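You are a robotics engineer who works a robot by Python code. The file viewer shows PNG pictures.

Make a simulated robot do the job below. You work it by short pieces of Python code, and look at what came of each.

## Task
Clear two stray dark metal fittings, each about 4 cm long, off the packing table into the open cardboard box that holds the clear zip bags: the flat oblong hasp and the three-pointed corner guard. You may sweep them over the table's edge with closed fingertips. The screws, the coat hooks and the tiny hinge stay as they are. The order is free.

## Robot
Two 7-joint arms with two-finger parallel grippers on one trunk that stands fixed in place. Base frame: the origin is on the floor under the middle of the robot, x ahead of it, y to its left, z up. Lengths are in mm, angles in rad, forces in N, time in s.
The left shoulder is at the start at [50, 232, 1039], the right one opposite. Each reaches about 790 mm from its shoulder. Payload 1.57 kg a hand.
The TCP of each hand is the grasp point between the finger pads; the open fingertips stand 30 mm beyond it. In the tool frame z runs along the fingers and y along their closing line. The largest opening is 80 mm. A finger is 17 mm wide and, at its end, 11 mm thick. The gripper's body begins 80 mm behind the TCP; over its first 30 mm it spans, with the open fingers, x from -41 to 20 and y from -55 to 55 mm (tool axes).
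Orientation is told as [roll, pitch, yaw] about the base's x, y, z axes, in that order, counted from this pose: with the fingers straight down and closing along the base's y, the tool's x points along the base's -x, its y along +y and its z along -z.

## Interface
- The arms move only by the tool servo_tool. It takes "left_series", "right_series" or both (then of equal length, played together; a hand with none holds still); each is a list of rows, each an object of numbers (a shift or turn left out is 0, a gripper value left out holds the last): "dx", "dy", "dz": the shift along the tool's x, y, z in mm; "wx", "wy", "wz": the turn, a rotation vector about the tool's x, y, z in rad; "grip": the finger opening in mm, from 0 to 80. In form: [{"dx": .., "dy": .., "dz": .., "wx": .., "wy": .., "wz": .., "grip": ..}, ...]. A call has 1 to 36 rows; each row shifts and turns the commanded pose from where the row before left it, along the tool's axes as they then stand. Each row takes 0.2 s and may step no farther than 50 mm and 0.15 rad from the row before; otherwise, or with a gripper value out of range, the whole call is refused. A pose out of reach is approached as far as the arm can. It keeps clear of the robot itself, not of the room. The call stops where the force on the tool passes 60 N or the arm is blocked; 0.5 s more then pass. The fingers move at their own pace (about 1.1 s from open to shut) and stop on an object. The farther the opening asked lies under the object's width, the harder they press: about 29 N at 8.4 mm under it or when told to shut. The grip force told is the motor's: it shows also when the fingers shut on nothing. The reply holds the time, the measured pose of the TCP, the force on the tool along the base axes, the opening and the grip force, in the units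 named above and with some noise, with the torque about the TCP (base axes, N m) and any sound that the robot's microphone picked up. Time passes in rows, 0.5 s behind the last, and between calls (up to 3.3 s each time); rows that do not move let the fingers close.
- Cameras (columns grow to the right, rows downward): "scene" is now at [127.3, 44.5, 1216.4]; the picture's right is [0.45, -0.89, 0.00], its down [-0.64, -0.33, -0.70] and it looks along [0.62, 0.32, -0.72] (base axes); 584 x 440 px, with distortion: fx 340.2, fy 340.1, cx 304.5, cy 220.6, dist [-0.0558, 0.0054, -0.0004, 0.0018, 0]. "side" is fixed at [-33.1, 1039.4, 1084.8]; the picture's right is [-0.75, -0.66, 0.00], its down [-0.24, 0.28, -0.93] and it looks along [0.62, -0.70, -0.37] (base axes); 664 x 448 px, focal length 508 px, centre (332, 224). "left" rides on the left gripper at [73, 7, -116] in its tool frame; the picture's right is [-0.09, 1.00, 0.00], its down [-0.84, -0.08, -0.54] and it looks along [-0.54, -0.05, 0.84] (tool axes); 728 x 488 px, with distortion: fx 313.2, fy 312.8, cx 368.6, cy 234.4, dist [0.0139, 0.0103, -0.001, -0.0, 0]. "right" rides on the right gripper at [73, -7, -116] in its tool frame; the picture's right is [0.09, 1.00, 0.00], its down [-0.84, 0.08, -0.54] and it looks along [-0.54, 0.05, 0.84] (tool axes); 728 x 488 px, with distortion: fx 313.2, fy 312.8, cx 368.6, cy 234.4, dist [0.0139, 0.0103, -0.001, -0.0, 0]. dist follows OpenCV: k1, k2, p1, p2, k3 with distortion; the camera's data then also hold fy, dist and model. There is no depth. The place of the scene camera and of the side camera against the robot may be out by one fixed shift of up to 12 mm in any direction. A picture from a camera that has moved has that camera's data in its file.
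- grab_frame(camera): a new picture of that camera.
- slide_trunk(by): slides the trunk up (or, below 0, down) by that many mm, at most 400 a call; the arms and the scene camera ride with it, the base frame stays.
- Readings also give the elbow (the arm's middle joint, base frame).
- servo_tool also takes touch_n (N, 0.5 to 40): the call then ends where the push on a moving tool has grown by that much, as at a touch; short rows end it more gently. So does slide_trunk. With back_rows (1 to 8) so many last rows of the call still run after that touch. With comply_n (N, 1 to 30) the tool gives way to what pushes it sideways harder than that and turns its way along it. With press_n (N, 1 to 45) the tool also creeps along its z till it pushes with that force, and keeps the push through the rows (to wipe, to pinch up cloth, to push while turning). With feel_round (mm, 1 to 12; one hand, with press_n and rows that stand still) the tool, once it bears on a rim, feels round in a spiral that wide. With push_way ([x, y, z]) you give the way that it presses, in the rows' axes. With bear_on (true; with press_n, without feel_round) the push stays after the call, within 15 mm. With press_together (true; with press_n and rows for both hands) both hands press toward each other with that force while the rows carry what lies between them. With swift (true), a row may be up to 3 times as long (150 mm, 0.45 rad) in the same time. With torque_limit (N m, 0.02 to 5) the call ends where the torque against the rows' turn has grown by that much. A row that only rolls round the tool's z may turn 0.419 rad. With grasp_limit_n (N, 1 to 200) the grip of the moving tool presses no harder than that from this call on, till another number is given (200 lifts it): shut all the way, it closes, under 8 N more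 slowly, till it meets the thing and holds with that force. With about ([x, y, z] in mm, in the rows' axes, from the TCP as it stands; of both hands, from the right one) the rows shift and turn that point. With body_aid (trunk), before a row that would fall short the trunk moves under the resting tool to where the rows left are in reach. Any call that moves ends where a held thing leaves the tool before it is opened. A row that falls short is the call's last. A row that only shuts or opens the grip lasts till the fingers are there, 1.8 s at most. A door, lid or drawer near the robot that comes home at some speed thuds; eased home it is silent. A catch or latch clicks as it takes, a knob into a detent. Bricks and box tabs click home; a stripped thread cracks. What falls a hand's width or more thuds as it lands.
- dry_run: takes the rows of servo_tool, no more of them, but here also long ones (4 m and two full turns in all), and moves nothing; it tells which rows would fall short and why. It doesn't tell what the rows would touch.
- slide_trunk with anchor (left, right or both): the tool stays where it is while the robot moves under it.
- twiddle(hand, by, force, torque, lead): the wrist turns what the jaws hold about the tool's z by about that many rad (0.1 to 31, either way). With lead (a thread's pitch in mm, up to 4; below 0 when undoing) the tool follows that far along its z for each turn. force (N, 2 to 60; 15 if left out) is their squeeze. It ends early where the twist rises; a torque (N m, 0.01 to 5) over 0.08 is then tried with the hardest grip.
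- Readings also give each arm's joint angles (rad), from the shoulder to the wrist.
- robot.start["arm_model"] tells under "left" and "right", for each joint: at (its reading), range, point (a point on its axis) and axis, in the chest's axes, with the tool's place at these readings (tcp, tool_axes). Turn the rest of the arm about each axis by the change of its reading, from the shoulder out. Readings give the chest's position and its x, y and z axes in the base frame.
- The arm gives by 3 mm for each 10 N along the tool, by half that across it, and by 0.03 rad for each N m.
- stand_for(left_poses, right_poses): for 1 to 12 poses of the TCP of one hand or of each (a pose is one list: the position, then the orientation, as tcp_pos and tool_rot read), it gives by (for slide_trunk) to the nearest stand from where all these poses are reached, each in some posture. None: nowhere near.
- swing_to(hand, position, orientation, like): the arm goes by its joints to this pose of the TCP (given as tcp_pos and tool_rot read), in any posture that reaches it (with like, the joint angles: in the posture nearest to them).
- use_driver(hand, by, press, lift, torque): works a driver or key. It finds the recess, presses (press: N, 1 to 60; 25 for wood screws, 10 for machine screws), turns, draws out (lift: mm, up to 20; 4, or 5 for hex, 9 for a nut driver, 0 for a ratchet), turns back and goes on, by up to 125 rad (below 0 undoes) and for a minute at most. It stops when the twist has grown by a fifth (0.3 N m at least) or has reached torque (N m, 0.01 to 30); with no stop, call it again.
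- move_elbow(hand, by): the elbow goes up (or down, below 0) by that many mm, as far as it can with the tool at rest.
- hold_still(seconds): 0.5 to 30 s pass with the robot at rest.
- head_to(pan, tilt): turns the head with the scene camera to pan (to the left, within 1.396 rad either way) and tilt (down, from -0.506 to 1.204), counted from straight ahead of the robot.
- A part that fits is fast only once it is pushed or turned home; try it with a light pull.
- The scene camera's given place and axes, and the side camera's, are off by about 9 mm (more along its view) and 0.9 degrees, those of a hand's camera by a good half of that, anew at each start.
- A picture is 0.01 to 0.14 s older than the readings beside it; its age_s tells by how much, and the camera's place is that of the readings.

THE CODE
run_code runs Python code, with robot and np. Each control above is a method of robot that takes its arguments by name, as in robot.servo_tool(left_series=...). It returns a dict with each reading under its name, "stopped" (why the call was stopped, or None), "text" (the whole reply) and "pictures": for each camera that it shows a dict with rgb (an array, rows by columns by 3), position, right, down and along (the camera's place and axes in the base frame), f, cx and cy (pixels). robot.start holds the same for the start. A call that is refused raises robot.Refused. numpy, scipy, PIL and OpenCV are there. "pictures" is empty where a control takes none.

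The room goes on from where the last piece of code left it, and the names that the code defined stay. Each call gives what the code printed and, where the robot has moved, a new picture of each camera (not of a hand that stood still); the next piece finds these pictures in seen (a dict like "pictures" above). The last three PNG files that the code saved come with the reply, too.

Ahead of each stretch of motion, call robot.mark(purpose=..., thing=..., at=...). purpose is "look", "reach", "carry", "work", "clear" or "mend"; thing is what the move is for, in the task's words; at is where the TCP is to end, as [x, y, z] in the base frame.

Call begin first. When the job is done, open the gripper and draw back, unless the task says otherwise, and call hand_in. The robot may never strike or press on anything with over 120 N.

Request:
begin()

```text
The code runs in /workdir/runs/start0.
t: 0.0
left_tcp_pos: [317.5, 470.3, 956.0]
left_tool_rot: [0.001, 0.0, 0.003]
left_force: [-0.2, -0.8, 0.4]
left_moment: [0.03, 0.02, -0.02]
left_opening: 80.0
left_finger_force: 0.1
left_joint angles: [0.412, 1.782, -0.138, 1.854, 1.841, -1.78, 0.253]
left_elbow: [42.0, 520.7, 1099.7]
right_tcp_pos: [405.4, 63.1, 1008.8]
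right_tool_rot: [0.001, -0.001, -0.003]
right_force: [-0.5, 0.3, -0.5]
right_moment: [-0.02, 0.0, -0.01]
right_opening: 80.1
right_finger_force: 0.0
right_joint angles: [1.862, -0.056, -1.319, 1.23, -1.363, 1.881, -1.784]
right_elbow: [329.6, -197.1, 1126.0]
trunk travel left (down, up): [-207.0, 235.0]
chest position: [-0.5, 0.2, 1038.8]
chest axes: [[1.0, 0.0, 0.0], [0.0, 1.0, 0.0], [0.0, 0.0, 1.0]]
head pan, tilt: [0.471, 0.799]
at 0 s; pictures: scene, right, left, side
```

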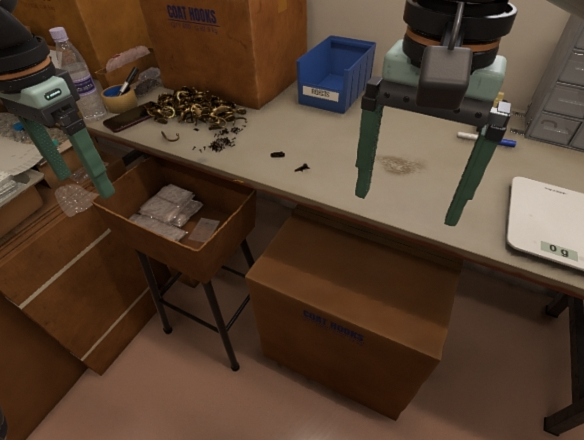

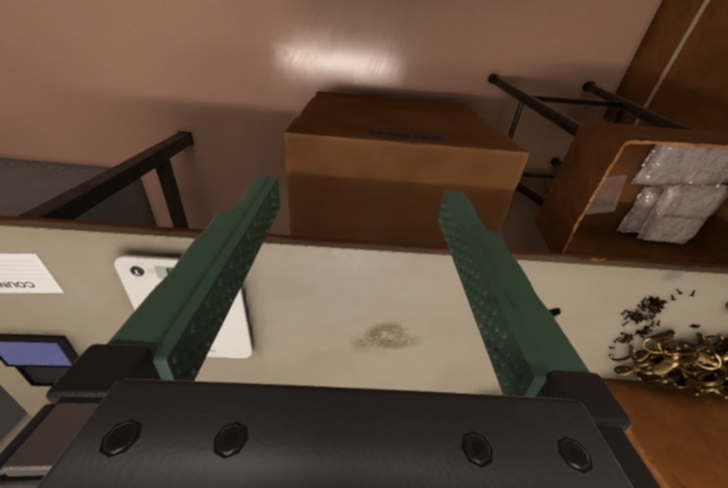

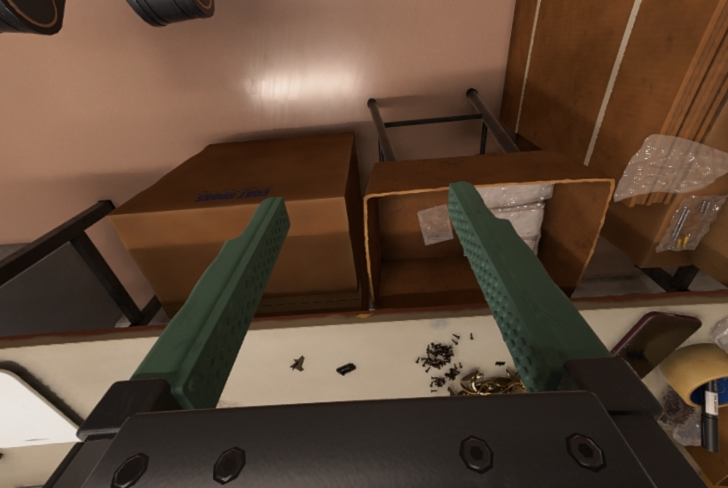

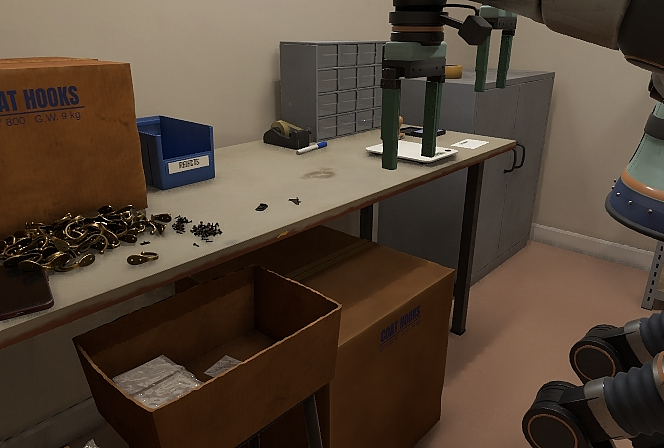

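```python
from PIL import Image
import cv2
S=robot.start
P=S['pictures']
for k,v in P.items():
    print(k,{a:b for a,b in v.items() if a!='rgb'})
print(S.keys())
print(S['arm_model'])
def crop(p,box,s,name):
    im=Image.fromarray(p['rgb']).crop(box)
    im=im.resize((im.width*s,im.height*s),Image.BICUBIC); im.save(name)
crop(P['scene'],(80,90,340,300),4,'a.png')
crop(P['left'],(250,260,550,410),4,'b.png')
crop(P['side'],(60,160,360,448),4,'c.png')
```

```text
scene {'position': array([ 127.3,   44.5, 1216.4]), 'right': array([ 0.4538, -0.8911,  0.    ]), 'down': array([-0.6385, -0.3252, -0.6976]), 'along': array([ 0.6216,  0.3166, -0.7165]), 'f': 340.2, 'cx': 304.5, 'cy': 220.6, 'fy': 340.1, 'dist': array([-0.0558,  0.0054, -0.0004,  0.0018,  0.    ]), 'model': 'radial', 'age_s': 0.019}
right {'position': array([ 332.7,   58.1, 1125.3]), 'right': array([-8.91e-02,  9.96e-01,  9.00e-04]), 'down': array([0.8373, 0.0744, 0.5416]), 'along': array([ 0.5395,  0.049 , -0.8406]), 'f': 313.2, 'cx': 368.6, 'cy': 234.4, 'fy': 312.8, 'dist': array([ 0.0139,  0.0103, -0.001 , -0.    ,  0.    ]), 'model': 'radial', 'age_s': 0.031}
left {'position': array([ 244.9,  475.1, 1071.3]), 'right': array([0.0929, 0.9957, 0.0019]), 'down': array([ 0.8368, -0.0792,  0.5417]), 'along': array([ 0.5395, -0.0488, -0.8406]), 'f': 313.2, 'cx': 368.6, 'cy': 234.4, 'fy': 312.8, 'dist': array([ 0.0139,  0.0103, -0.001 , -0.    ,  0.    ]), 'model': 'radial', 'age_s': 0.04}
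side {'position': array([ -33.1, 1039.4, 1084.8]), 'right': array([-0.7479, -0.6638,  0.    ]), 'down': array([-0.2448,  0.2757, -0.9296]), 'along': array([ 0.6171, -0.6952, -0.3687]), 'f': 508.0, 'cx': 332.0, 'cy': 224.0, 'age_s': 0.027}
dict_keys(['stopped', 'text', 't', 'left_tcp_pos', 'left_tool_rot', 'left_force', 'left_moment', 'left_opening', 'left_finger_force', 'left_joint angles', 'left_elbow', 'right_tcp_pos', 'right_tool_rot', 'right_force', 'right_moment', 'right_opening', 'right_finger_force', 'right_joint angles', 'right_elbow', 'trunk travel left (down, up)', 'chest position', 'chest axes', 'head pan, tilt', 'pictures', 'arm_model'])
{'left': {'at': [0.41103, 1.78233, -0.1384, 1.85441, 1.84062, -1.77971, 0.25325], 'range': [[-1.15192, 2.96706], [-0.40143, 2.56563], [-2.56563, 2.56563], [0.03491, 2.51327], [-2.86234, 2.86234], [-2.00713, 2.00713], [-3.00197, 3.00197]], 'point': [[50.0, 167.7, 0.0], [50.0, 232.1, 0.0], [42.6, 318.5, 17.0], [44.5, 520.6, 62.1], [134.7, 517.1, 86.2], [318.2, 469.5, 126.4], [318.2, 469.5, 71.4]], 'axis': [[0.0, -1.0, 0.0], [0.9167, 0.0, 0.3996], [0.0839, -0.9777, -0.1924], [0.2605, 0.2079, -0.9428], [-0.9469, 0.2457, -0.2074], [-0.2512, -0.9679, -0.0001], [0.0, -0.0001, 1.0]], 'slides': [False, False, False, False, False, False, False], 'tcp': [318.2, 469.5, -83.6], 'tool_axes': [[-1.0, 0.0006, 0.0], [0.0006, 1.0, 0.0001], [0.0, 0.0001, -1.0]]}, 'right': {'at': [1.86209, -0.05498, -1.31982, 1.23081, -1.36293, 1.88077, -1.7846], 'range': [[-1.15192, 2.96706], [-0.40143, 2.56563], [-2.56563, 2.56563], [0.03491, 2.51327], [-2.86234, 2.86234], [-2.00713, 2.00713], [-3.00197, 3.00197]], 'point': [[50.0, -167.7, 0.0], [50.0, -232.1, 0.0], [134.5, -227.2, 25.3], [329.2, -196.5, 88.9], [366.6, -117.1, 120.7], [406.1, 63.1, 179.9], [406.1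, 63.2, 124.9]], 'axis': [[0.0, -1.0, 0.0], [0.2872, 0.0, -0.9579], [0.9564, 0.055, 0.2868], [-0.2651, -0.2479, 0.9318], [0.2036, 0.9302, 0.3054], [-0.9769, 0.2138, 0.0003], [-0.0002, 0.0005, -1.0]], 'slides': [False, False, False, False, False, False, False], 'tcp': [406.1, 63.2, -30.1], 'tool_axes': [[-1.0, 0.0017, 0.0002], [0.0017, 1.0, 0.0005], [-0.0002, 0.0005, -1.0]]}}
at 0 s; pictures: a.png, b.png, c.png
```

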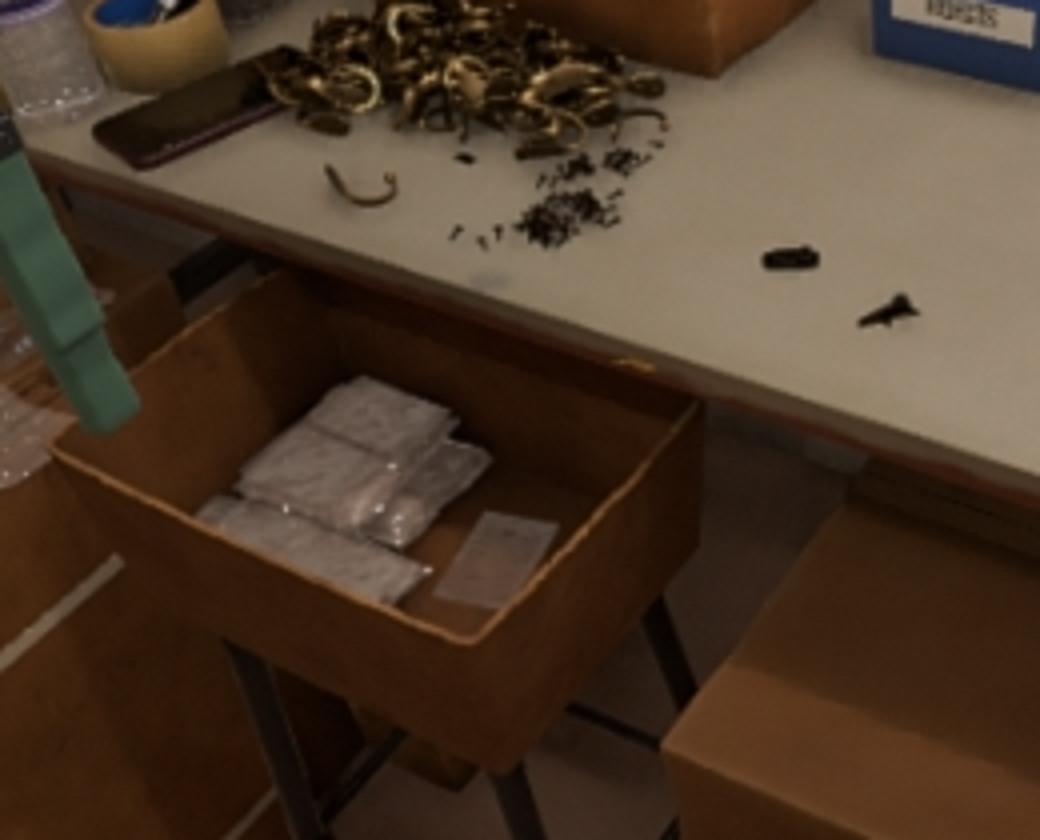

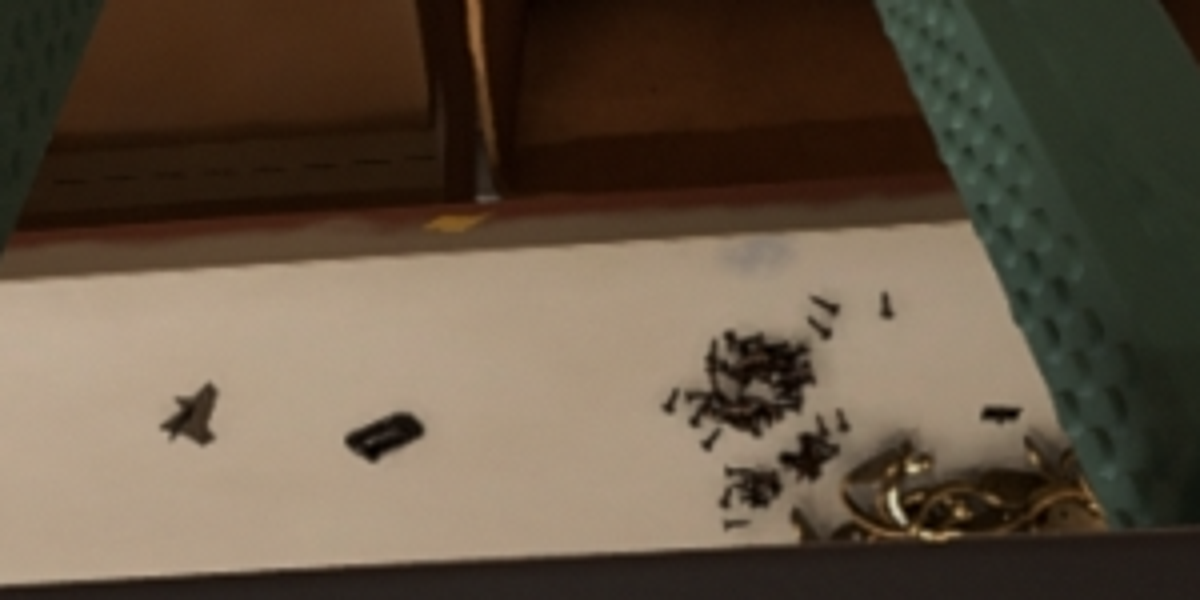

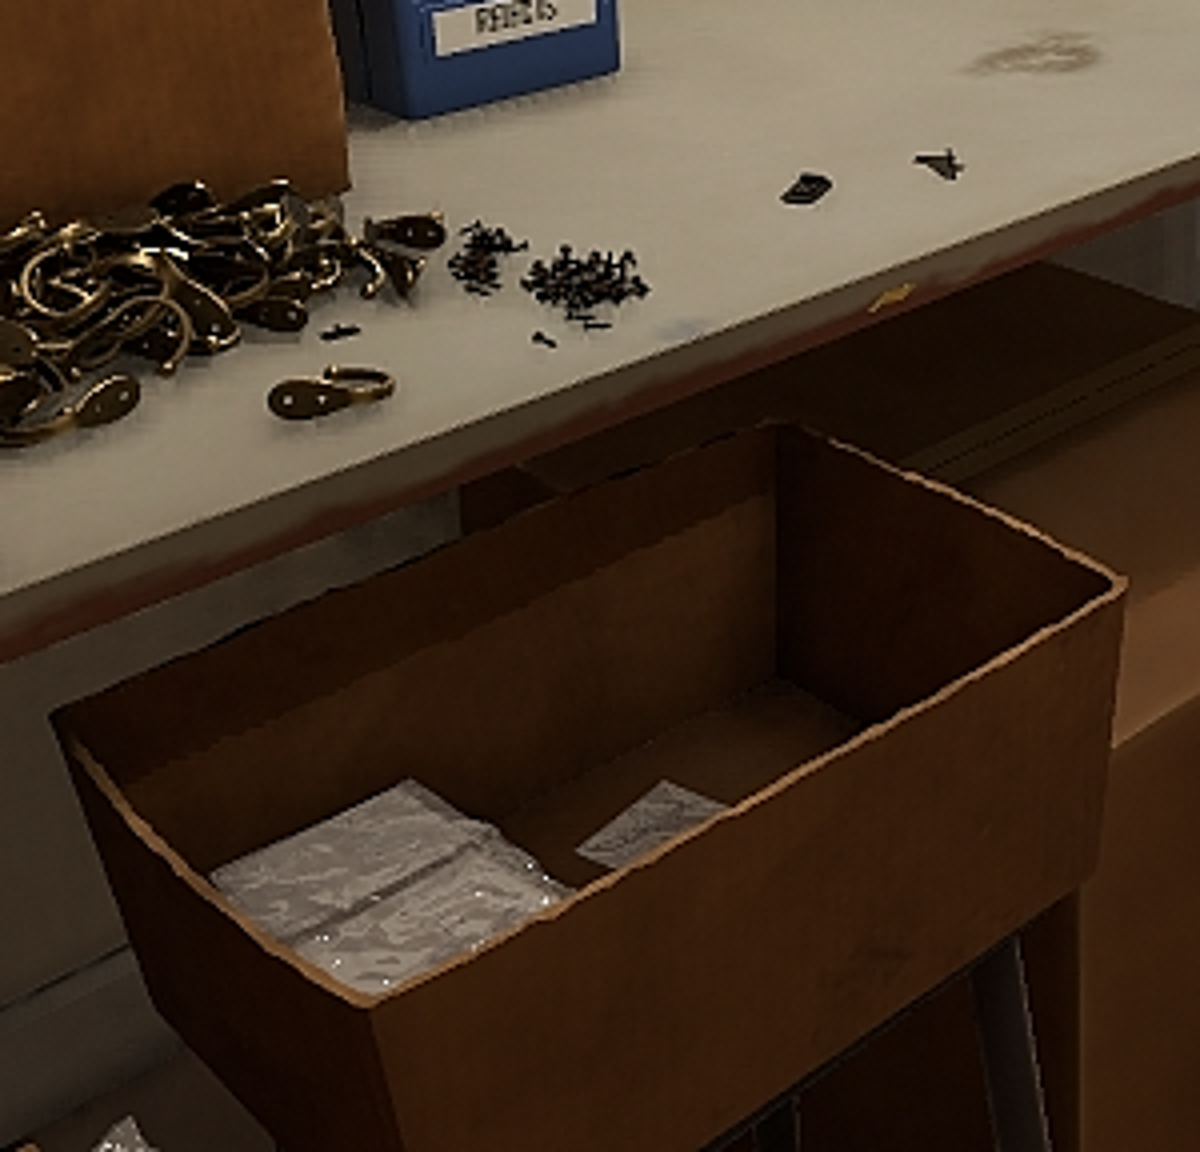

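```python
def ray(p,uv):
    K=np.array([[p['f'],0,p['cx']],[0,p.get('fy',p['f']),p['cy']],[0,0,1]])
    d=np.array(p.get('dist',np.zeros(5)),float)
    n=cv2.undistortPoints(np.array([[uv]],float),K,d)[0,0]
    v=n[0]*np.array(p['right'])+n[1]*np.array(p['down'])+np.array(p['along'])
    return np.array(p['position'],float),v/np.linalg.norm(v)
def tri(obs):
    A=np.zeros((3,3));b=np.zeros(3);rs=[]
    for p,uv in obs:
        o,v=ray(p,uv);M=np.eye(3)-np.outer(v,v);A+=M;b+=M@o;rs.append((o,M))
    x=np.linalg.solve(A,b)
    return x.round(1),[round(float(np.linalg.norm(M@(x-o))),1) for o,M in rs]
def onz(p,uv,z):
    o,v=ray(p,uv);return (o+v*(z-o[2])/v[2]).round(1)
def proj(p,x):
    d=np.array(x,float)-p['position']
    c=np.array([d@p['right'],d@p['down'],d@p['along']])
    K=np.array([[p['f'],0,p['cx']],[0,p.get('fy',p['f']),p['cy']],[0,0,1]])
    return cv2.projectPoints(c[None],np.zeros(3),np.zeros(3),K,np.array(p.get('dist',np.zeros(5)),float))[0][0,0]
sc=lambda u,v:(P['scene'],(80+u/4-.5,90+v/4-.5))
le=lambda u,v:(P['left'],(250+u/4-.5,260+v/4-.5))
si=lambda u,v:(P['side'],(60+u/4-.5,160+v/4-.5))
F={'hasp':[sc(791,258),le(385,437),si(806,189)],
'guard':[sc(893,311),le(193,416),si(941,164)],
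'hinge':[sc(464,158),le(1000,413),si(340,332)],
'yellow':[sc(634,365),le(457,223),si(890,297)],
'screw':[sc(457,234),le(886,306),si(544,340)],
'boxNR':[sc(470,643),(P['left'],(366,196)),si(1122,582),(P['right'],(625,142))],
'boxNL':[sc(52,447),(P['left'],(613,180)),si(368,1002)],
'boxFR':[sc(699,402),si(778,423)],
'boxFL':[sc(287,268),si(55,715)],
'blue':[sc(489,280),le(757,253),si(680,329)],
'stain':[(P['scene'],(399,165)),(P['right'],(384,336)),si(1040,56)],
}
for k,o in F.items(): print(k,tri(o))
```

```text
hasp (array([711.5, 406.5, 745. ]), [8.3, 14.7, 8.9])
guard (array([692.9, 328.9, 743.3]), [7.4, 14.6, 9.7])
hinge (array([717. , 660.3, 745.3]), [10.7, 14.3, 5.9])
yellow (array([605.4, 447.8, 726.9]), [10.5, 15.3, 8.8])
screw (array([646.8, 607.7, 744.3]), [10.8, 13.6, 5.8])
boxNR (array([446.6, 463.5, 640.6]), [8.8, 11.8, 10.0, 4.5])
boxNL (array([453. , 815.5, 643.1]), [11.8, 8.1, 6.0])
boxFR (array([673.5, 469.8, 639.1]), [4.3, 4.3])
boxFL (array([658.9, 819.4, 650.6]), [8.9, 8.9])
blue (array([617.7, 559.1, 741.9]), [10.3, 13.5, 6.7])
stain (array([811.2, 136.2, 732. ]), [6.0, 5.8, 0.7])
at 0 s; pictures: none, as the robot has not moved
```

```python
def avg(cam,n=8):
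    fr=[robot.grab_frame(camera=cam)['pictures'][cam] for _ in range(n)]
    p=dict(fr[-1]); p['rgb']=np.mean([f['rgb'].astype(float) for f in fr],0).round().astype(np.uint8)
    for k in ('position','right','down','along'): p[k]=np.mean([f[k] for f in fr],0)
    return p
A0={c:avg(c,4) for c in ('scene','side','left','right')}
r=robot.grab_frame(camera='left'); print(r['text'])
def tile(items,name,gam=0.7):
    ims=[]
    for p,box,s in items:
        a=(255*(p['rgb']/255.)**gam).astype(np.uint8)
        im=Image.fromarray(a).crop(box); ims.append(im.resize((im.width*s,im.height*s),Image.BICUBIC))
    W=sum(i.width for i in ims);H=max(i.height for i in ims)
    o=Image.new('RGB',(W,H));x=0
    for i in ims:o.paste(i,(x,0));x+=i.width
    o.save(name)
tile([(A0['scene'],(265,140,315,190),10),(A0['left'],(285,345,360,395),10),(A0['side'],(250,180,305,230),10)],'a.png')
tile([(A0['scene'],(30,120,130,220),6),(A0['scene'],(340,140,490,240),6)],'b.png')
tile([(A0['side'],(370,60,520,190),7)],'c.png')
```

```text
taken
at 0 s; pictures: a.png, b.png, c.png
```

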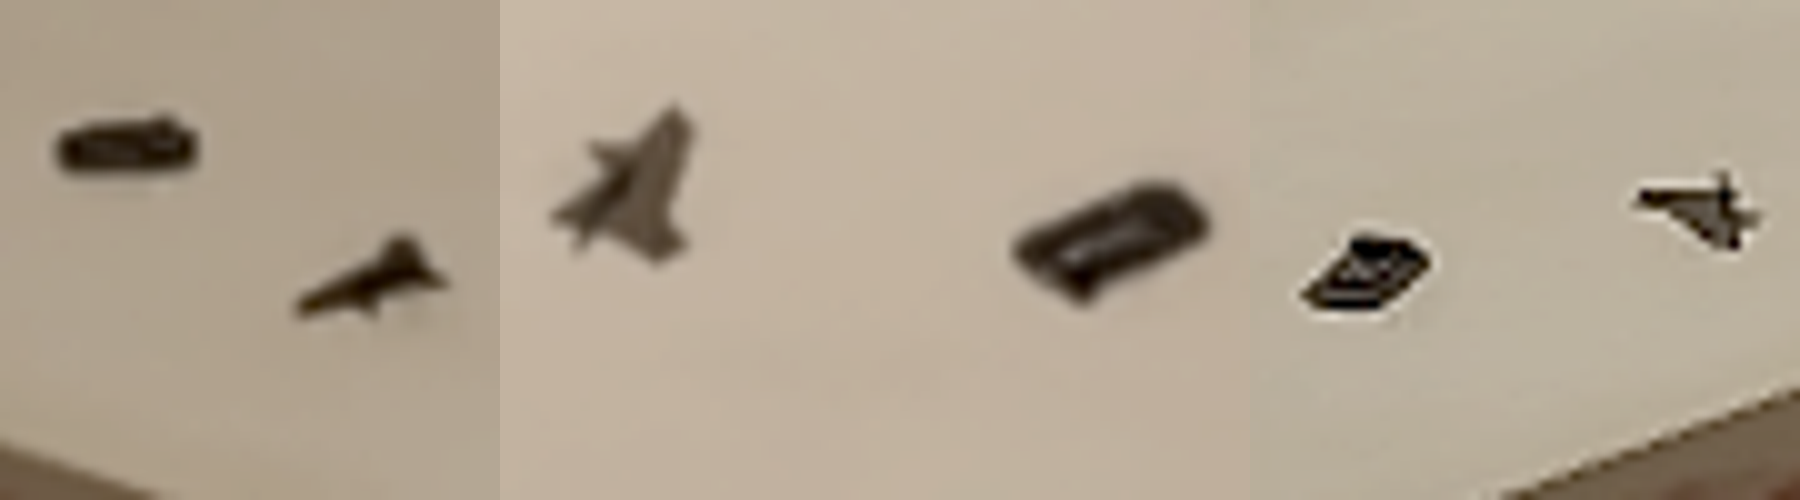

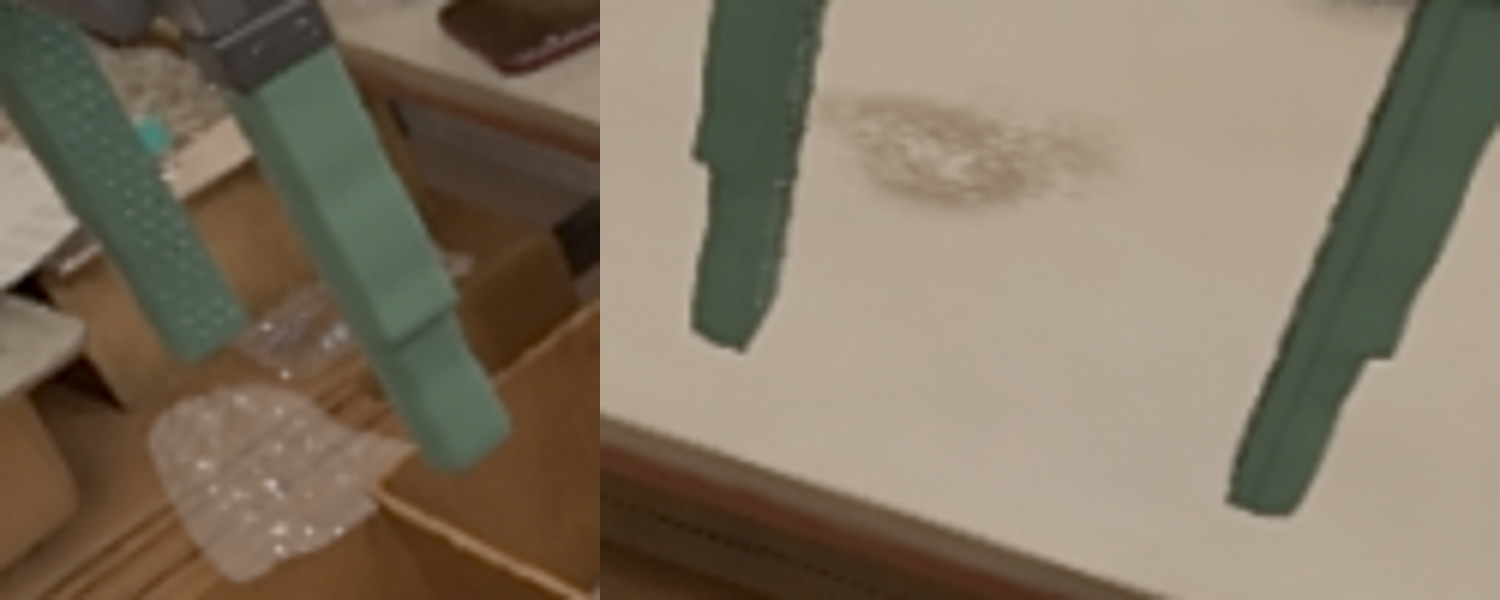

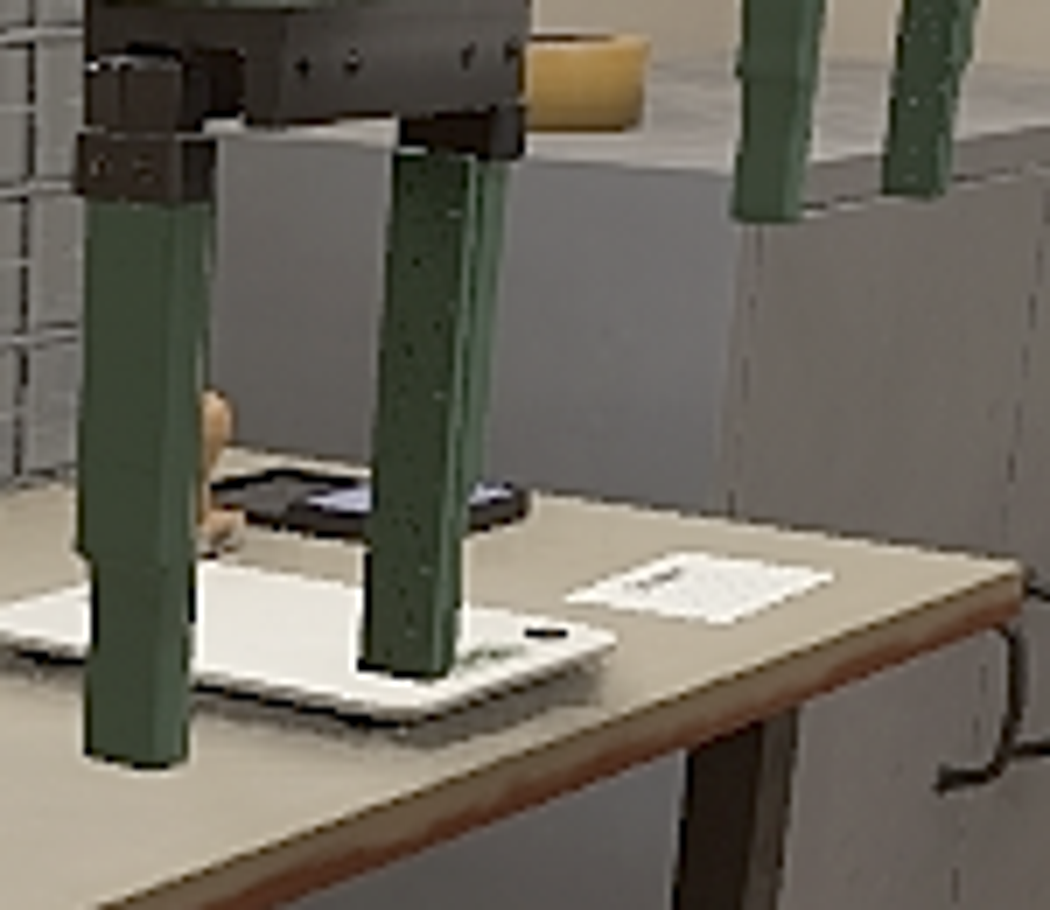

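```python
from scipy.spatial.transform import Rotation as Ro
from scipy.optimize import least_squares
R0=np.diag([-1.,1,-1])
def RT(rpy): return Ro.from_euler('xyz',rpy).as_matrix()@R0
def rpy_of(R): return Ro.from_matrix(R@R0.T).as_euler('xyz')
def corr(p,c):
    q=dict(p);M=np.array([p['right'],p['down'],p['along']]).T
    q['position']=np.array(p['position'])+M@c[:3]
    M2=M@Ro.from_rotvec(c[3:]).as_matrix()
    q['right'],q['down'],q['along']=M2.T
    return q
for k in P: P[k]['name']=k; A0[k]['name']=k
def tp(r,h,v): return np.array(r[h+'_tcp_pos'])+RT(r[h+'_tool_rot'])@np.array(v,float)
known=[ # picture, uv, xyz, sigma px
(P['side'],(370+136/7-.5,60+757/7-.5),tp(S,'left',[0,45.5,30]),1),
(P['side'],(370+406/7-.5,60+667/7-.5),tp(S,'left',[0,-45.5,30]),1),
(P['side'],(370+768/7-.5,60+218/7-.5),tp(S,'right',[0,45.5,30]),1),
(P['side'],(370+915/7-.5,60+194/7-.5),tp(S,'right',[0,-45.5,30]),1),
(P['scene'],(340+(718-600)/6-.5,140+342/6-.5),tp(S,'right',[8,45.5,30]),1.5),
(P['scene'],(340+(1257-600)/6-.5,140+511/6-.5),tp(S,'right',[8,-45.5,30]),1.5),
(P['scene'],(30+222/6-.5,120+346/6-.5),tp(S,'left',[0,40,30]),1),
(P['scene'],(30+485/6-.5,120+455/6-.5),tp(S,'left',[0,-51,30]),1),
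(P['left'],(273,197),tp(S,'left',[8,-45.5,30]),3),
(P['left'],(459,182),tp(S,'left',[8,45.5,30]),3),
(P['right'],(267,177),tp(S,'right',[8,-45.5,30]),3),
(P['right'],(454,192),tp(S,'right',[8,45.5,30]),3),
]
for p,uv,x,s in known: print(p['name'],np.round(uv,1),proj(p,x).round(1))
cams=['scene','side','left','right']
hz={'hasp':2,'guard':4,'hinge':1,'screw':1,'blue':0,'stain':0}
def BA(F,known,hz,zt=None):
    names=list(F)
    x0=np.r_[np.zeros(24),740,np.concatenate([tri(F[n])[0] for n in names])]
    def res(x):
        C={c:x[6*i:6*i+6] for i,c in enumerate(cams)};r=[]
        for c in cams:
            s=(8,0.011) if c in('scene','side') else (3.5,0.007)
            r+=list(C[c][:3]/s[0])+list(C[c][3:]/s[1])
        for p,uv,X,s in known: r+=list((proj(corr(p,C[p['name']]),X)-uv)/s)
        for i,n in enumerate(names):
            X=x[25+3*i:28+3*i]
            for p,uv in F[n]: r+=list((proj(corr(p,C[p['name']]),X)-uv)/(2 if n in('stain','boxFL','blue') else 0.8))
            if n in hz:r.append((X[2]-hz[n]-x[24])/1.5)
        if zt is not None:r.append((x[24]-zt)/0.5)
        return np.array(r)
    o=least_squares(res,x0,x_scale='jac')
    cov=np.linalg.inv(o.jac.T@o.jac)
    C={c:o.x[6*i:6*i+6] for i,c in enumerate(cams)}
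    print('cost',o.cost,'n',len(o.fun),'ztable',o.x[24],np.sqrt(cov[24,24]))
    for c in cams:print(c,C[c].round(4))
    X={n:o.x[25+3*i:28+3*i] for i,n in enumerate(names)}
    for n in X:print(n,X[n].round(1))
    return C,X,o.x[24]
C,X,ZT=BA(F,known,hz)
def top(p,z,xr=(560,800),yr=(260,700),s=3,gam=.7,grid=50):
    xs=np.arange(xr[1],xr[0],-1/s);ys=np.arange(yr[1],yr[0],-1/s)
    G=np.stack([*np.meshgrid(xs,ys,indexing='ij'),np.full((len(xs),len(ys)),z)],-1)-p['position']
    c=np.stack([G@p['right'],G@p['down'],G@p['along']],-1)
    a,b=c[...,0]/c[...,2],c[...,1]/c[...,2];k1,k2,p1,p2,k3=p.get('dist',np.zeros(5));r2=a*a+b*b
    f=1+k1*r2+k2*r2*r2
    u=(a*f+2*p1*a*b+p2*(r2+2*a*a))*p['f']+p['cx'];v=(b*f+p1*(r2+2*b*b)+2*p2*a*b)*p.get('fy',p['f'])+p['cy']
    u[c[...,2]<=0]=-10
    im=cv2.remap((255*(p['rgb']/255.)**gam).astype(np.uint8),u.astype('f4'),v.astype('f4'),cv2.INTER_CUBIC)
    for x in range(-(-xr[0]//grid)*grid,xr[1],grid):
        r=int((xr[1]-x)*s);cv2.line(im,(0,r),(im.shape[1],r),(0,120,255),1);cv2.putText(im,str(x),(2,r-2),0,.45,(0,0,255),1)
    for y in range(-(-yr[0]//grid)*grid,yr[1],grid):
        r=int((yr[1]-y)*s);cv2.line(im,(r,0),(r,im.shape[0]),(0,120,255),1);cv2.putText(im,str(y),(r+2,12),0,.45,(0,0,255),1)
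    return im
for c,n in zip(('scene','left','side'),'abc'):
    Image.fromarray(top(corr(dict(P[c],rgb=A0[c]['rgb']),C[c]),ZT)).save(n+'.png')
```

```text
side [388.9 167.6] [399.9 158.3]
side [427.5 154.8] [437.4 146.1]
side [479.2  90.6] [485.8  83. ]
side [500.2  87.2] [506.5  79.3]
scene [359.2 196.5] [366.6 194.4]
scene [449.  224.7] [454.4 222.7]
scene [ 66.5 177.2] [ 75.5 171.5]
scene [110.3 195.3] [119. 190.]
left [273 197] [281.4 194. ]
left [459 182] [462.3 177.8]
right [267 177] [275.7 177.5]
right [454 192] [455.4 192.9]
cost 12.46559278868579 n 118 ztable 748.2747611770363 2.6336114498811063
scene [ 7.1518e+00 -4.4214e+00  5.2376e+00 -1.9000e-03  2.3000e-03  1.4700e-02]
side [ 1.21567e+01 -6.96030e+00  1.42580e+00  6.00000e-03  3.10000e-03
 -7.90000e-03]
left [ 2.9363e+00 -2.1440e+00  4.3508e+00  2.0000e-03  6.0000e-04 -4.9000e-03]
right [ 1.8840e+00 -4.7130e-01  2.6135e+00 -5.1000e-03  2.4000e-03  5.4000e-03]
hasp [706.9 399.1 750.6]
guard [686.5 323.  750.8]
hinge [713.8 649.6 749.7]
yellow [601.1 439.9 734.3]
screw [643.1 597.7 750.1]
boxNR [444.1 456.5 652.1]
boxNL [450.9 802.  652.5]
boxFR [670.1 453.3 650.3]
boxFL [665.8 802.5 656.9]
blue [613.4 549.6 748.3]
stain [793.9 130.2 748.2]
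at 0 s; pictures: a.png, b.png, c.png
```

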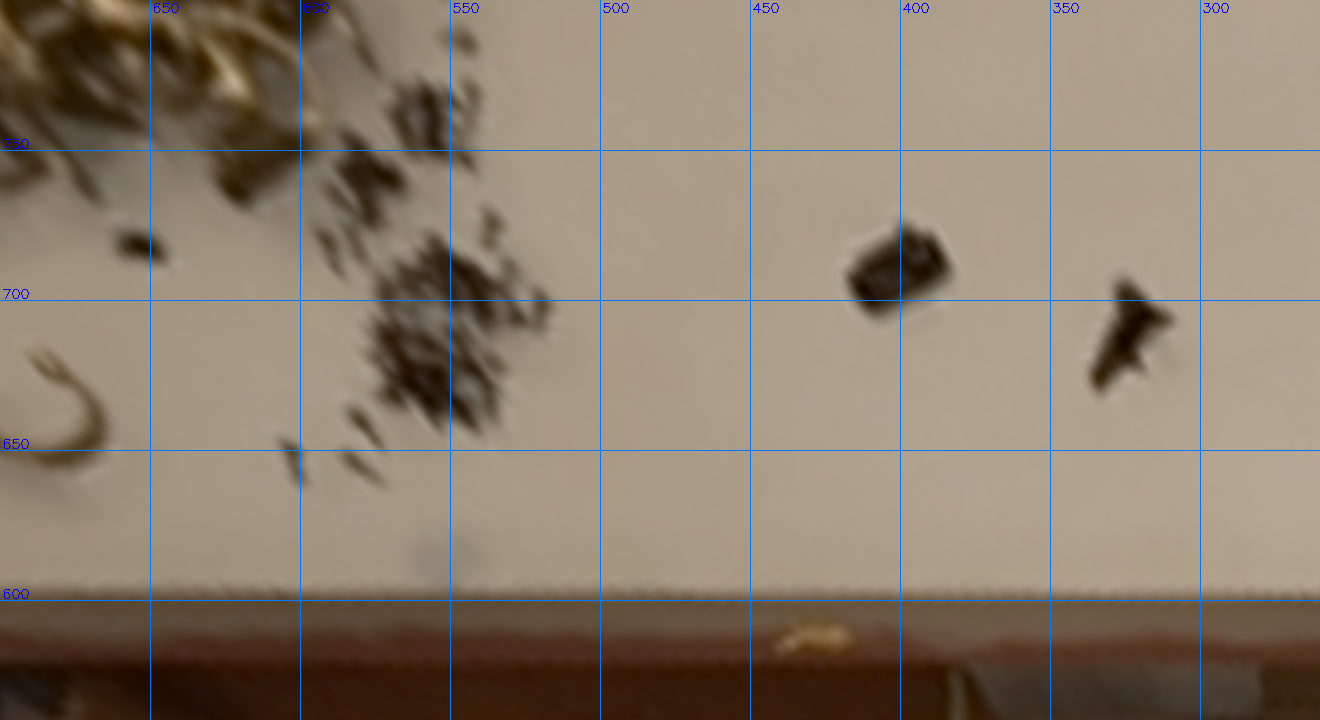

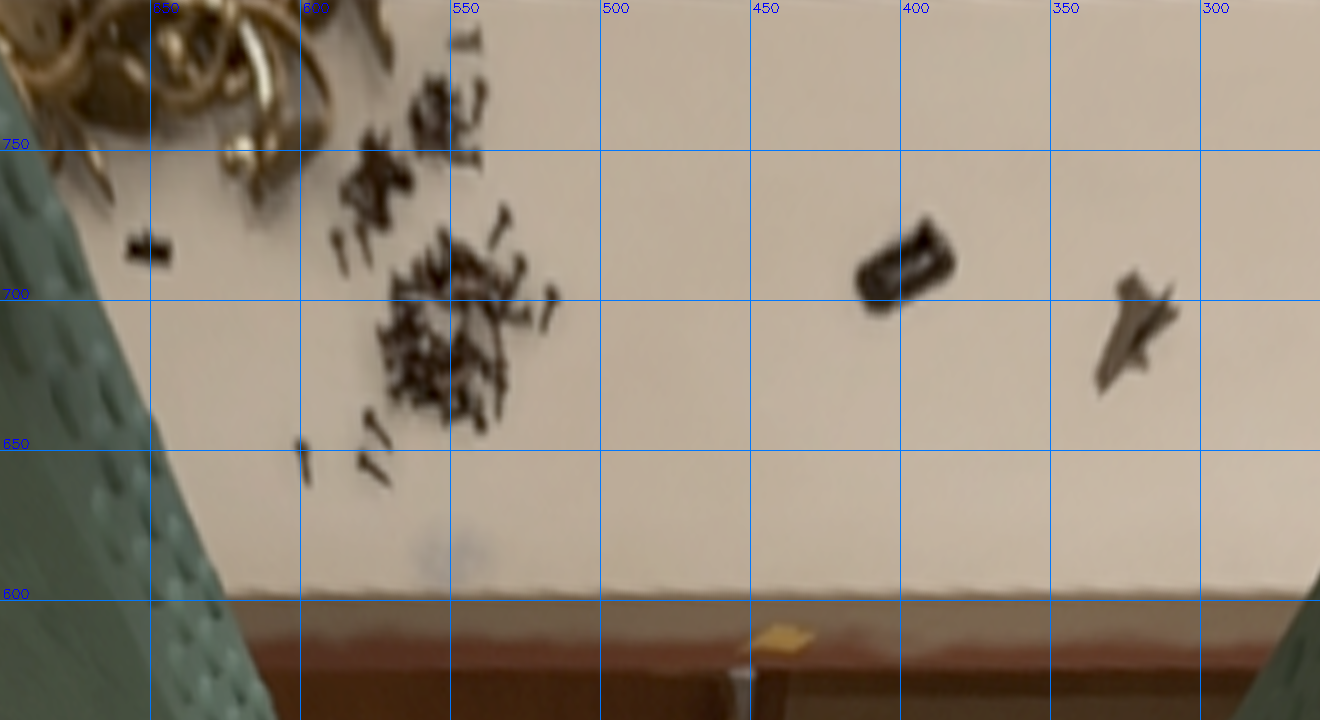

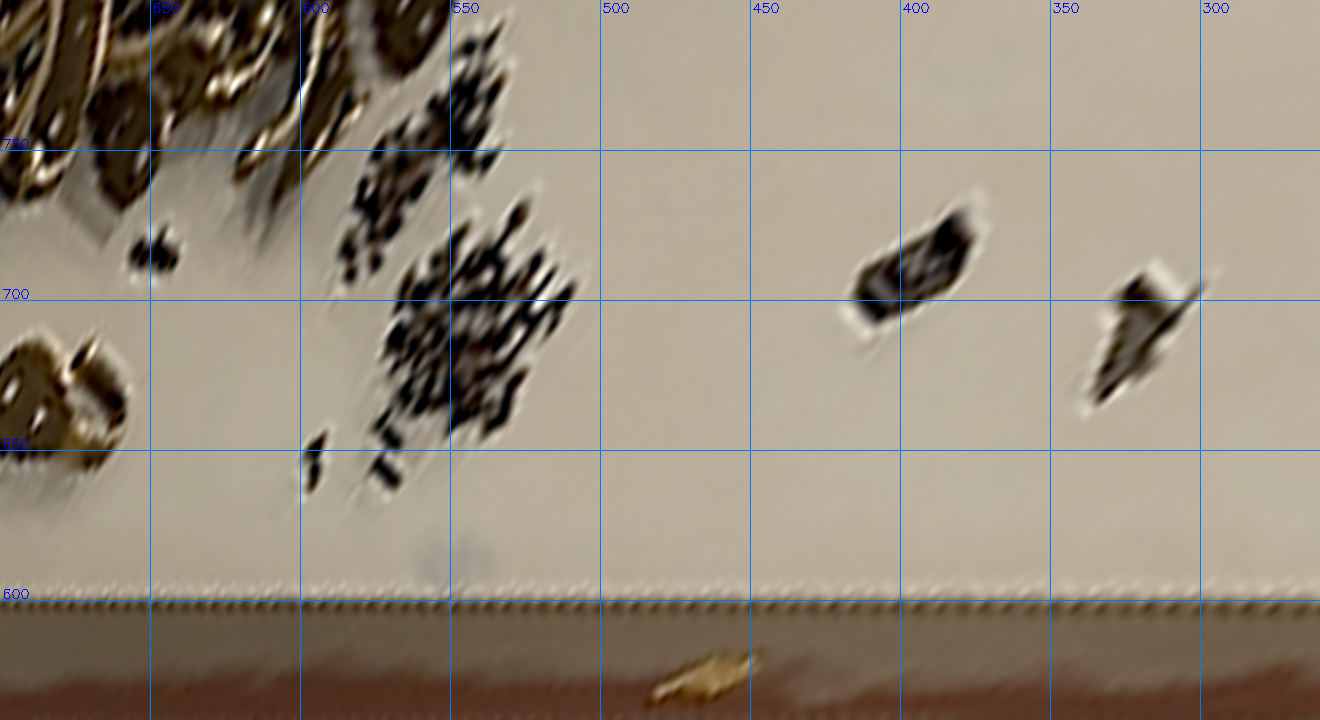

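```python
from scipy.spatial.transform import Slerp
from scipy.interpolate import CubicSpline
def ori(tilt,yaw): return RT([0,-np.radians(tilt),np.radians(yaw)])
LOW=np.array([8.5,0,30.])
def tcp_for(low,R): return np.array(low,float)-R@LOW
def rows_from(p0,Ra,poses):
    rows=[];p=np.array(p0,float);R=Ra
    for q in poses:
        d=R.T@(q[0]-p);w=Ro.from_matrix(R.T@q[1]).as_rotvec()
        r=dict(dx=d[0],dy=d[1],dz=d[2],wx=w[0],wy=w[1],wz=w[2])
        if len(q)>2 and q[2] is not None:r['grip']=q[2]
        rows.append({k:float(v) for k,v in r.items()});p=q[0];R=q[1]
    return rows
def bez(ctrl,Ra,Rb,n,grip=None,rot=(0,1)):
    from math import comb
    ctrl=np.array(ctrl,float);m=len(ctrl)-1
    u=np.linspace(0,1,400);B=sum(comb(m,i)*((u**i)*(1-u)**(m-i))[:,None]*ctrl[i] for i in range(m+1))
    L=np.r_[0,np.cumsum(np.linalg.norm(np.diff(B,axis=0),axis=1))];L/=L[-1]
    sl=Slerp([0,1],Ro.from_matrix([Ra,Rb]));out=[]
    for k in range(1,n+1):
        t=k/n;s=3*t*t-2*t**3
        out.append((np.array([np.interp(s,L,B[:,j]) for j in range(3)]),sl(np.clip((s-rot[0])/(rot[1]-rot[0]),0,1)).as_matrix(),grip))
    return out
p0=np.array(S['left_tcp_pos']);Ra=RT(S['left_tool_rot'])
for low,t,y in [((707,399,750),34,30),((707,399,795),34,30),((707,399,750),30,30),((722,374,750),36,30),((725,380,750),45,-25),((725,380,750),45,-45),((688,322,750),30,-25),((688,322,750),26,0),((605,515,750),35,-35),((605,515,750),20,30),((540,550,640),25,30)]:
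    R=ori(t,y)
    print(low,t,y,robot.dry_run(left_series=rows_from(p0,Ra,bez([p0,tcp_for(low,R)],Ra,R,16)))['text'])
sd=corr(P['side'],C['side']);scn=corr(P['scene'],C['scene']);lf=corr(P['left'],C['left'])
print('bag corner',tri([(sd,si(666,781)[1]),(scn,sc(558,524)[1])]),tri([(sd,si(410,780)[1]),(scn,sc(452,412)[1])]))
for z in (490,510,530):print(onz(sd,si(780,680)[1],z))
print('bin',onz(scn,(298,103),749),onz(scn,(343,114),749))
```

```text
(707, 399, 750) 34 30 every row is in reach
(707, 399, 795) 34 30 every row is in reach
(707, 399, 750) 30 30 every row is in reach
(722, 374, 750) 36 30 every row is in reach
(725, 380, 750) 45 -25 every row is in reach
(725, 380, 750) 45 -45 left hand would fall short: row 13, 14, 15, 16 (row 13: the arm is stretched; short by 15.0 mm and 0.035 rad; no clear posture reaches the last pose from here; with body_aid the robot looks for a place from which the rows are in reach)
(688, 322, 750) 30 -25 every row is in reach
(688, 322, 750) 26 0 every row is in reach
(605, 515, 750) 35 -35 every row is in reach
(605, 515, 750) 20 30 every row is in reach
(540, 550, 640) 25 30 every row is in reach
bag corner (array([629.7, 564.8, 521.4]), [1.3, 1.3]) (array([659.8, 673. , 564.2]), [0.5, 0.5])
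[691.6 444.4 490. ]
[667.3 463.8 510. ]
[642.9 483.3 530. ]
bin [959.1 473.4 749. ] [954.8 331.6 749. ]
at 0 s; pictures: scene, side
```

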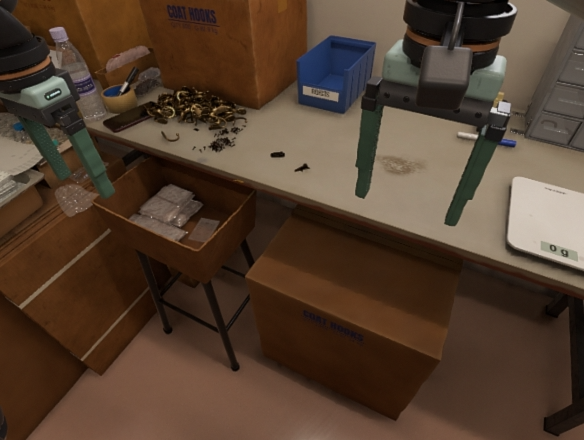

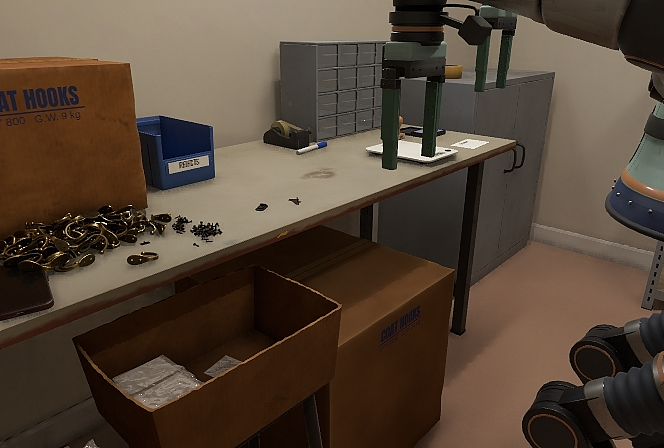

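```python
def wd(low,t,y,zs=1039):
    R=ori(t,y);w=tcp_for(low,R)-210*R[:,2];return round(float(np.linalg.norm(w-[49.5,232.3,zs])))
for low in [(730,378,750),(665,450,750),(598,522,750),(710,302,750),(650,420,750)]:
  for t in (42,48):
    for y in (-20,-28,-35,-42):
        R=ori(t,y)
        tx=robot.dry_run(left_series=rows_from(p0,Ra,bez([p0,tcp_for(low,R)],Ra,R,16)))['text']
        print(low,t,y,wd(low,t,y),wd(low,t,y,939),tx[:120])
```

```text
(730, 378, 750) 42 -20 581 571 every row is in reach
(730, 378, 750) 42 -28 596 586 left hand would fall short: row 15, 16 (row 15: joint 4 at its end (1 is at the shoulder); short by 13.0 mm and 0.017 ra
(730, 378, 750) 42 -35 611 602 left hand would fall short: row 14, 15, 16 (row 14: the arm is stretched; short by 17.0 mm and 0.035 rad; no clear postu
(730, 378, 750) 42 -42 627 618 left hand would fall short: row 13, 14, 15, 16 (row 13: the arm is stretched; short by 14.0 mm and 0.035 rad; no clear p
(730, 378, 750) 48 -20 570 558 every row is in reach
(730, 378, 750) 48 -28 588 575 left hand would fall short: row 16 (row 16: the arm is stretched; short by 5.0 mm and 0.017 rad; the last pose is in rea
(730, 378, 750) 48 -35 604 592 left hand would fall short: row 14, 15, 16 (row 14: the arm is stretched; short by 8.0 mm and 0.017 rad; no clear postur
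(730, 378, 750) 48 -42 623 611 left hand would fall short: row 13, 14, 15, 16 (row 13: the arm is stretched; short by 7.0 mm and 0.017 rad; no clear po
(665, 450, 750) 42 -20 553 543 every row is in reach
(665, 450, 750) 42 -28 570 560 every row is in reach
(665, 450, 750) 42 -35 587 577 left hand would fall short: row 16 (row 16: the arm is stretched; short by 5.0 mm and 0.017 rad; the last pose is in rea
(665, 450, 750) 42 -42 604 595 left hand would fall short: row 14, 15, 16 (row 14: the arm is stretched; short by 8.0 mm and 0.017 rad; no clear postur
(665, 450, 750) 48 -20 545 532 every row is in reach
(665, 450, 750) 48 -28 564 552 every row is in reach
(665, 450, 750) 48 -35 583 571 every row is in reach
(665, 450, 750) 48 -42 603 591 left hand would fall short: row 14, 15, 16 (row 14: the arm is stretched; short by 6.0 mm and 0.017 rad; no clear postur
(598, 522, 750) 42 -20 540 529 every row is in reach
(598, 522, 750) 42 -28 559 549 every row is in reach
(598, 522, 750) 42 -35 576 567 every row is in reach
(598, 522, 750) 42 -42 595 585 left hand would fall short: row 15, 16 (row 15: the arm is stretched; short by 10.0 mm and 0.035 rad; no clear posture r
(598, 522, 750) 48 -20 535 521 every row is in reach
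(598, 522, 750) 48 -28 556 543 every row is in reach
(598, 522, 750) 48 -35 576 563 every row is in reach
(598, 522, 750) 48 -42 596 584 left hand would fall short: row 15, 16 (row 15: the arm is stretched; short by 11.0 mm and 0.035 rad; no clear posture r
(710, 302, 750) 42 -20 540 530 every row is in reach
(710, 302, 750) 42 -28 553 543 every row is in reach
(710, 302, 750) 42 -35 567 557 every row is in reach
(710, 302, 750) 42 -42 582 573 every row is in reach
(710, 302, 750) 48 -20 529 515 every row is in reach
(710, 302, 750) 48 -28 544 530 every row is in reach
(710, 302, 750) 48 -35 559 546 every row is in reach
(710, 302, 750) 48 -42 577 564 every row is in reach
(650, 420, 750) 42 -20 526 515 every row is in reach
(650, 420, 750) 42 -28 542 532 every row is in reach
(650, 420, 750) 42 -35 559 549 every row is in reach
(650, 420, 750) 42 -42 576 566 every row is in reach
(650, 420, 750) 48 -20 518 503 every row is in reach
(650, 420, 750) 48 -28 537 523 every row is in reach
(650, 420, 750) 48 -35 555 542 every row is in reach
(650, 420, 750) 48 -42 574 562 every row is in reach
at 0 s; pictures: scene, side
```

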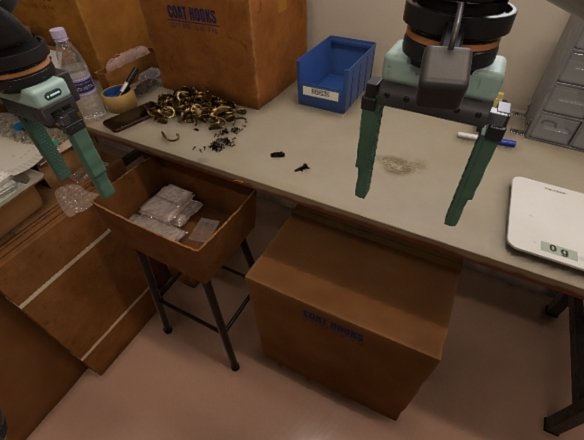

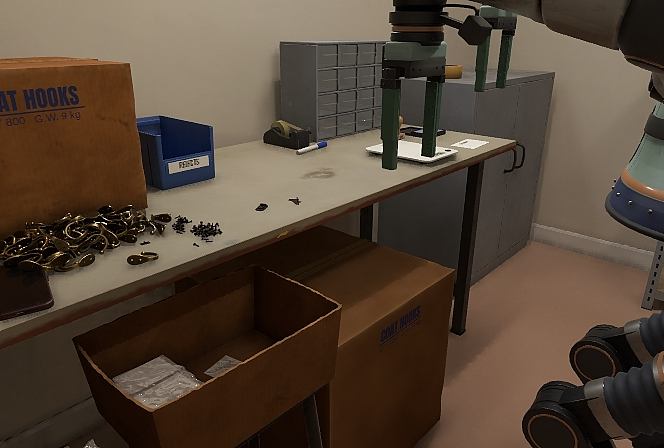

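```python
cmd=[p0.copy(),Ra.copy()]
def low_of(r): return tp(r,'left',LOW)
def show(r):
    print(r['stopped'],'t',r['t'],'tcp',r['left_tcp_pos'],'rot',np.degrees(r['left_tool_rot']).round(1),'low',low_of(r).round(1),'F',r['left_force'],'open',r['left_opening'],r['left_finger_force'],'q',r['left_joint angles'],'chest',r.get('chest position'))
    for l in r['text'].split('\n'):
        if not l.startswith(('left_','right_','chest','trunk','head','t:')):print('  |',l)
def go(poses,**kw):
    rows=rows_from(cmd[0],cmd[1],poses)
    tx=robot.dry_run(left_series=rows)['text']
    if 'every row' not in tx: raise Exception(tx)
    r=robot.servo_tool(left_series=rows,**kw)
    if r['stopped']: cmd[0]=np.array(r['left_tcp_pos']);cmd[1]=RT(r['left_tool_rot'])
    else: cmd[0]=np.array(poses[-1][0]);cmd[1]=poses[-1][1]
    show(r);print('cmd',cmd[0].round(1));return r
R1=ori(33,28);T1=tcp_for((700,394,790),R1)
robot.mark(purpose='reach',thing='flat oblong hasp',at=T1.tolist())
r1=go(bez([p0,(p0+T1)/2+[30,0,20],T1],Ra,R1,16,grip=50))
```

```text
None t 5.1 tcp [692.8, 387.0, 820.2] rot [  0.2 -33.   27.5] low [700.9 391.3 790.4] F [-0.2, 0.1, -0.3] open 50.0 0.1 q [1.306, 0.527, -1.058, 0.778, 0.78, -1.208, 0.703] chest [-0.3, 0.9, 1038.3]
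  | left joints allow a turn about the tool's z of: [3.84, -2.443]
cmd [691.9 389.7 819.8]
at 5 s; pictures: scene, left, side
```

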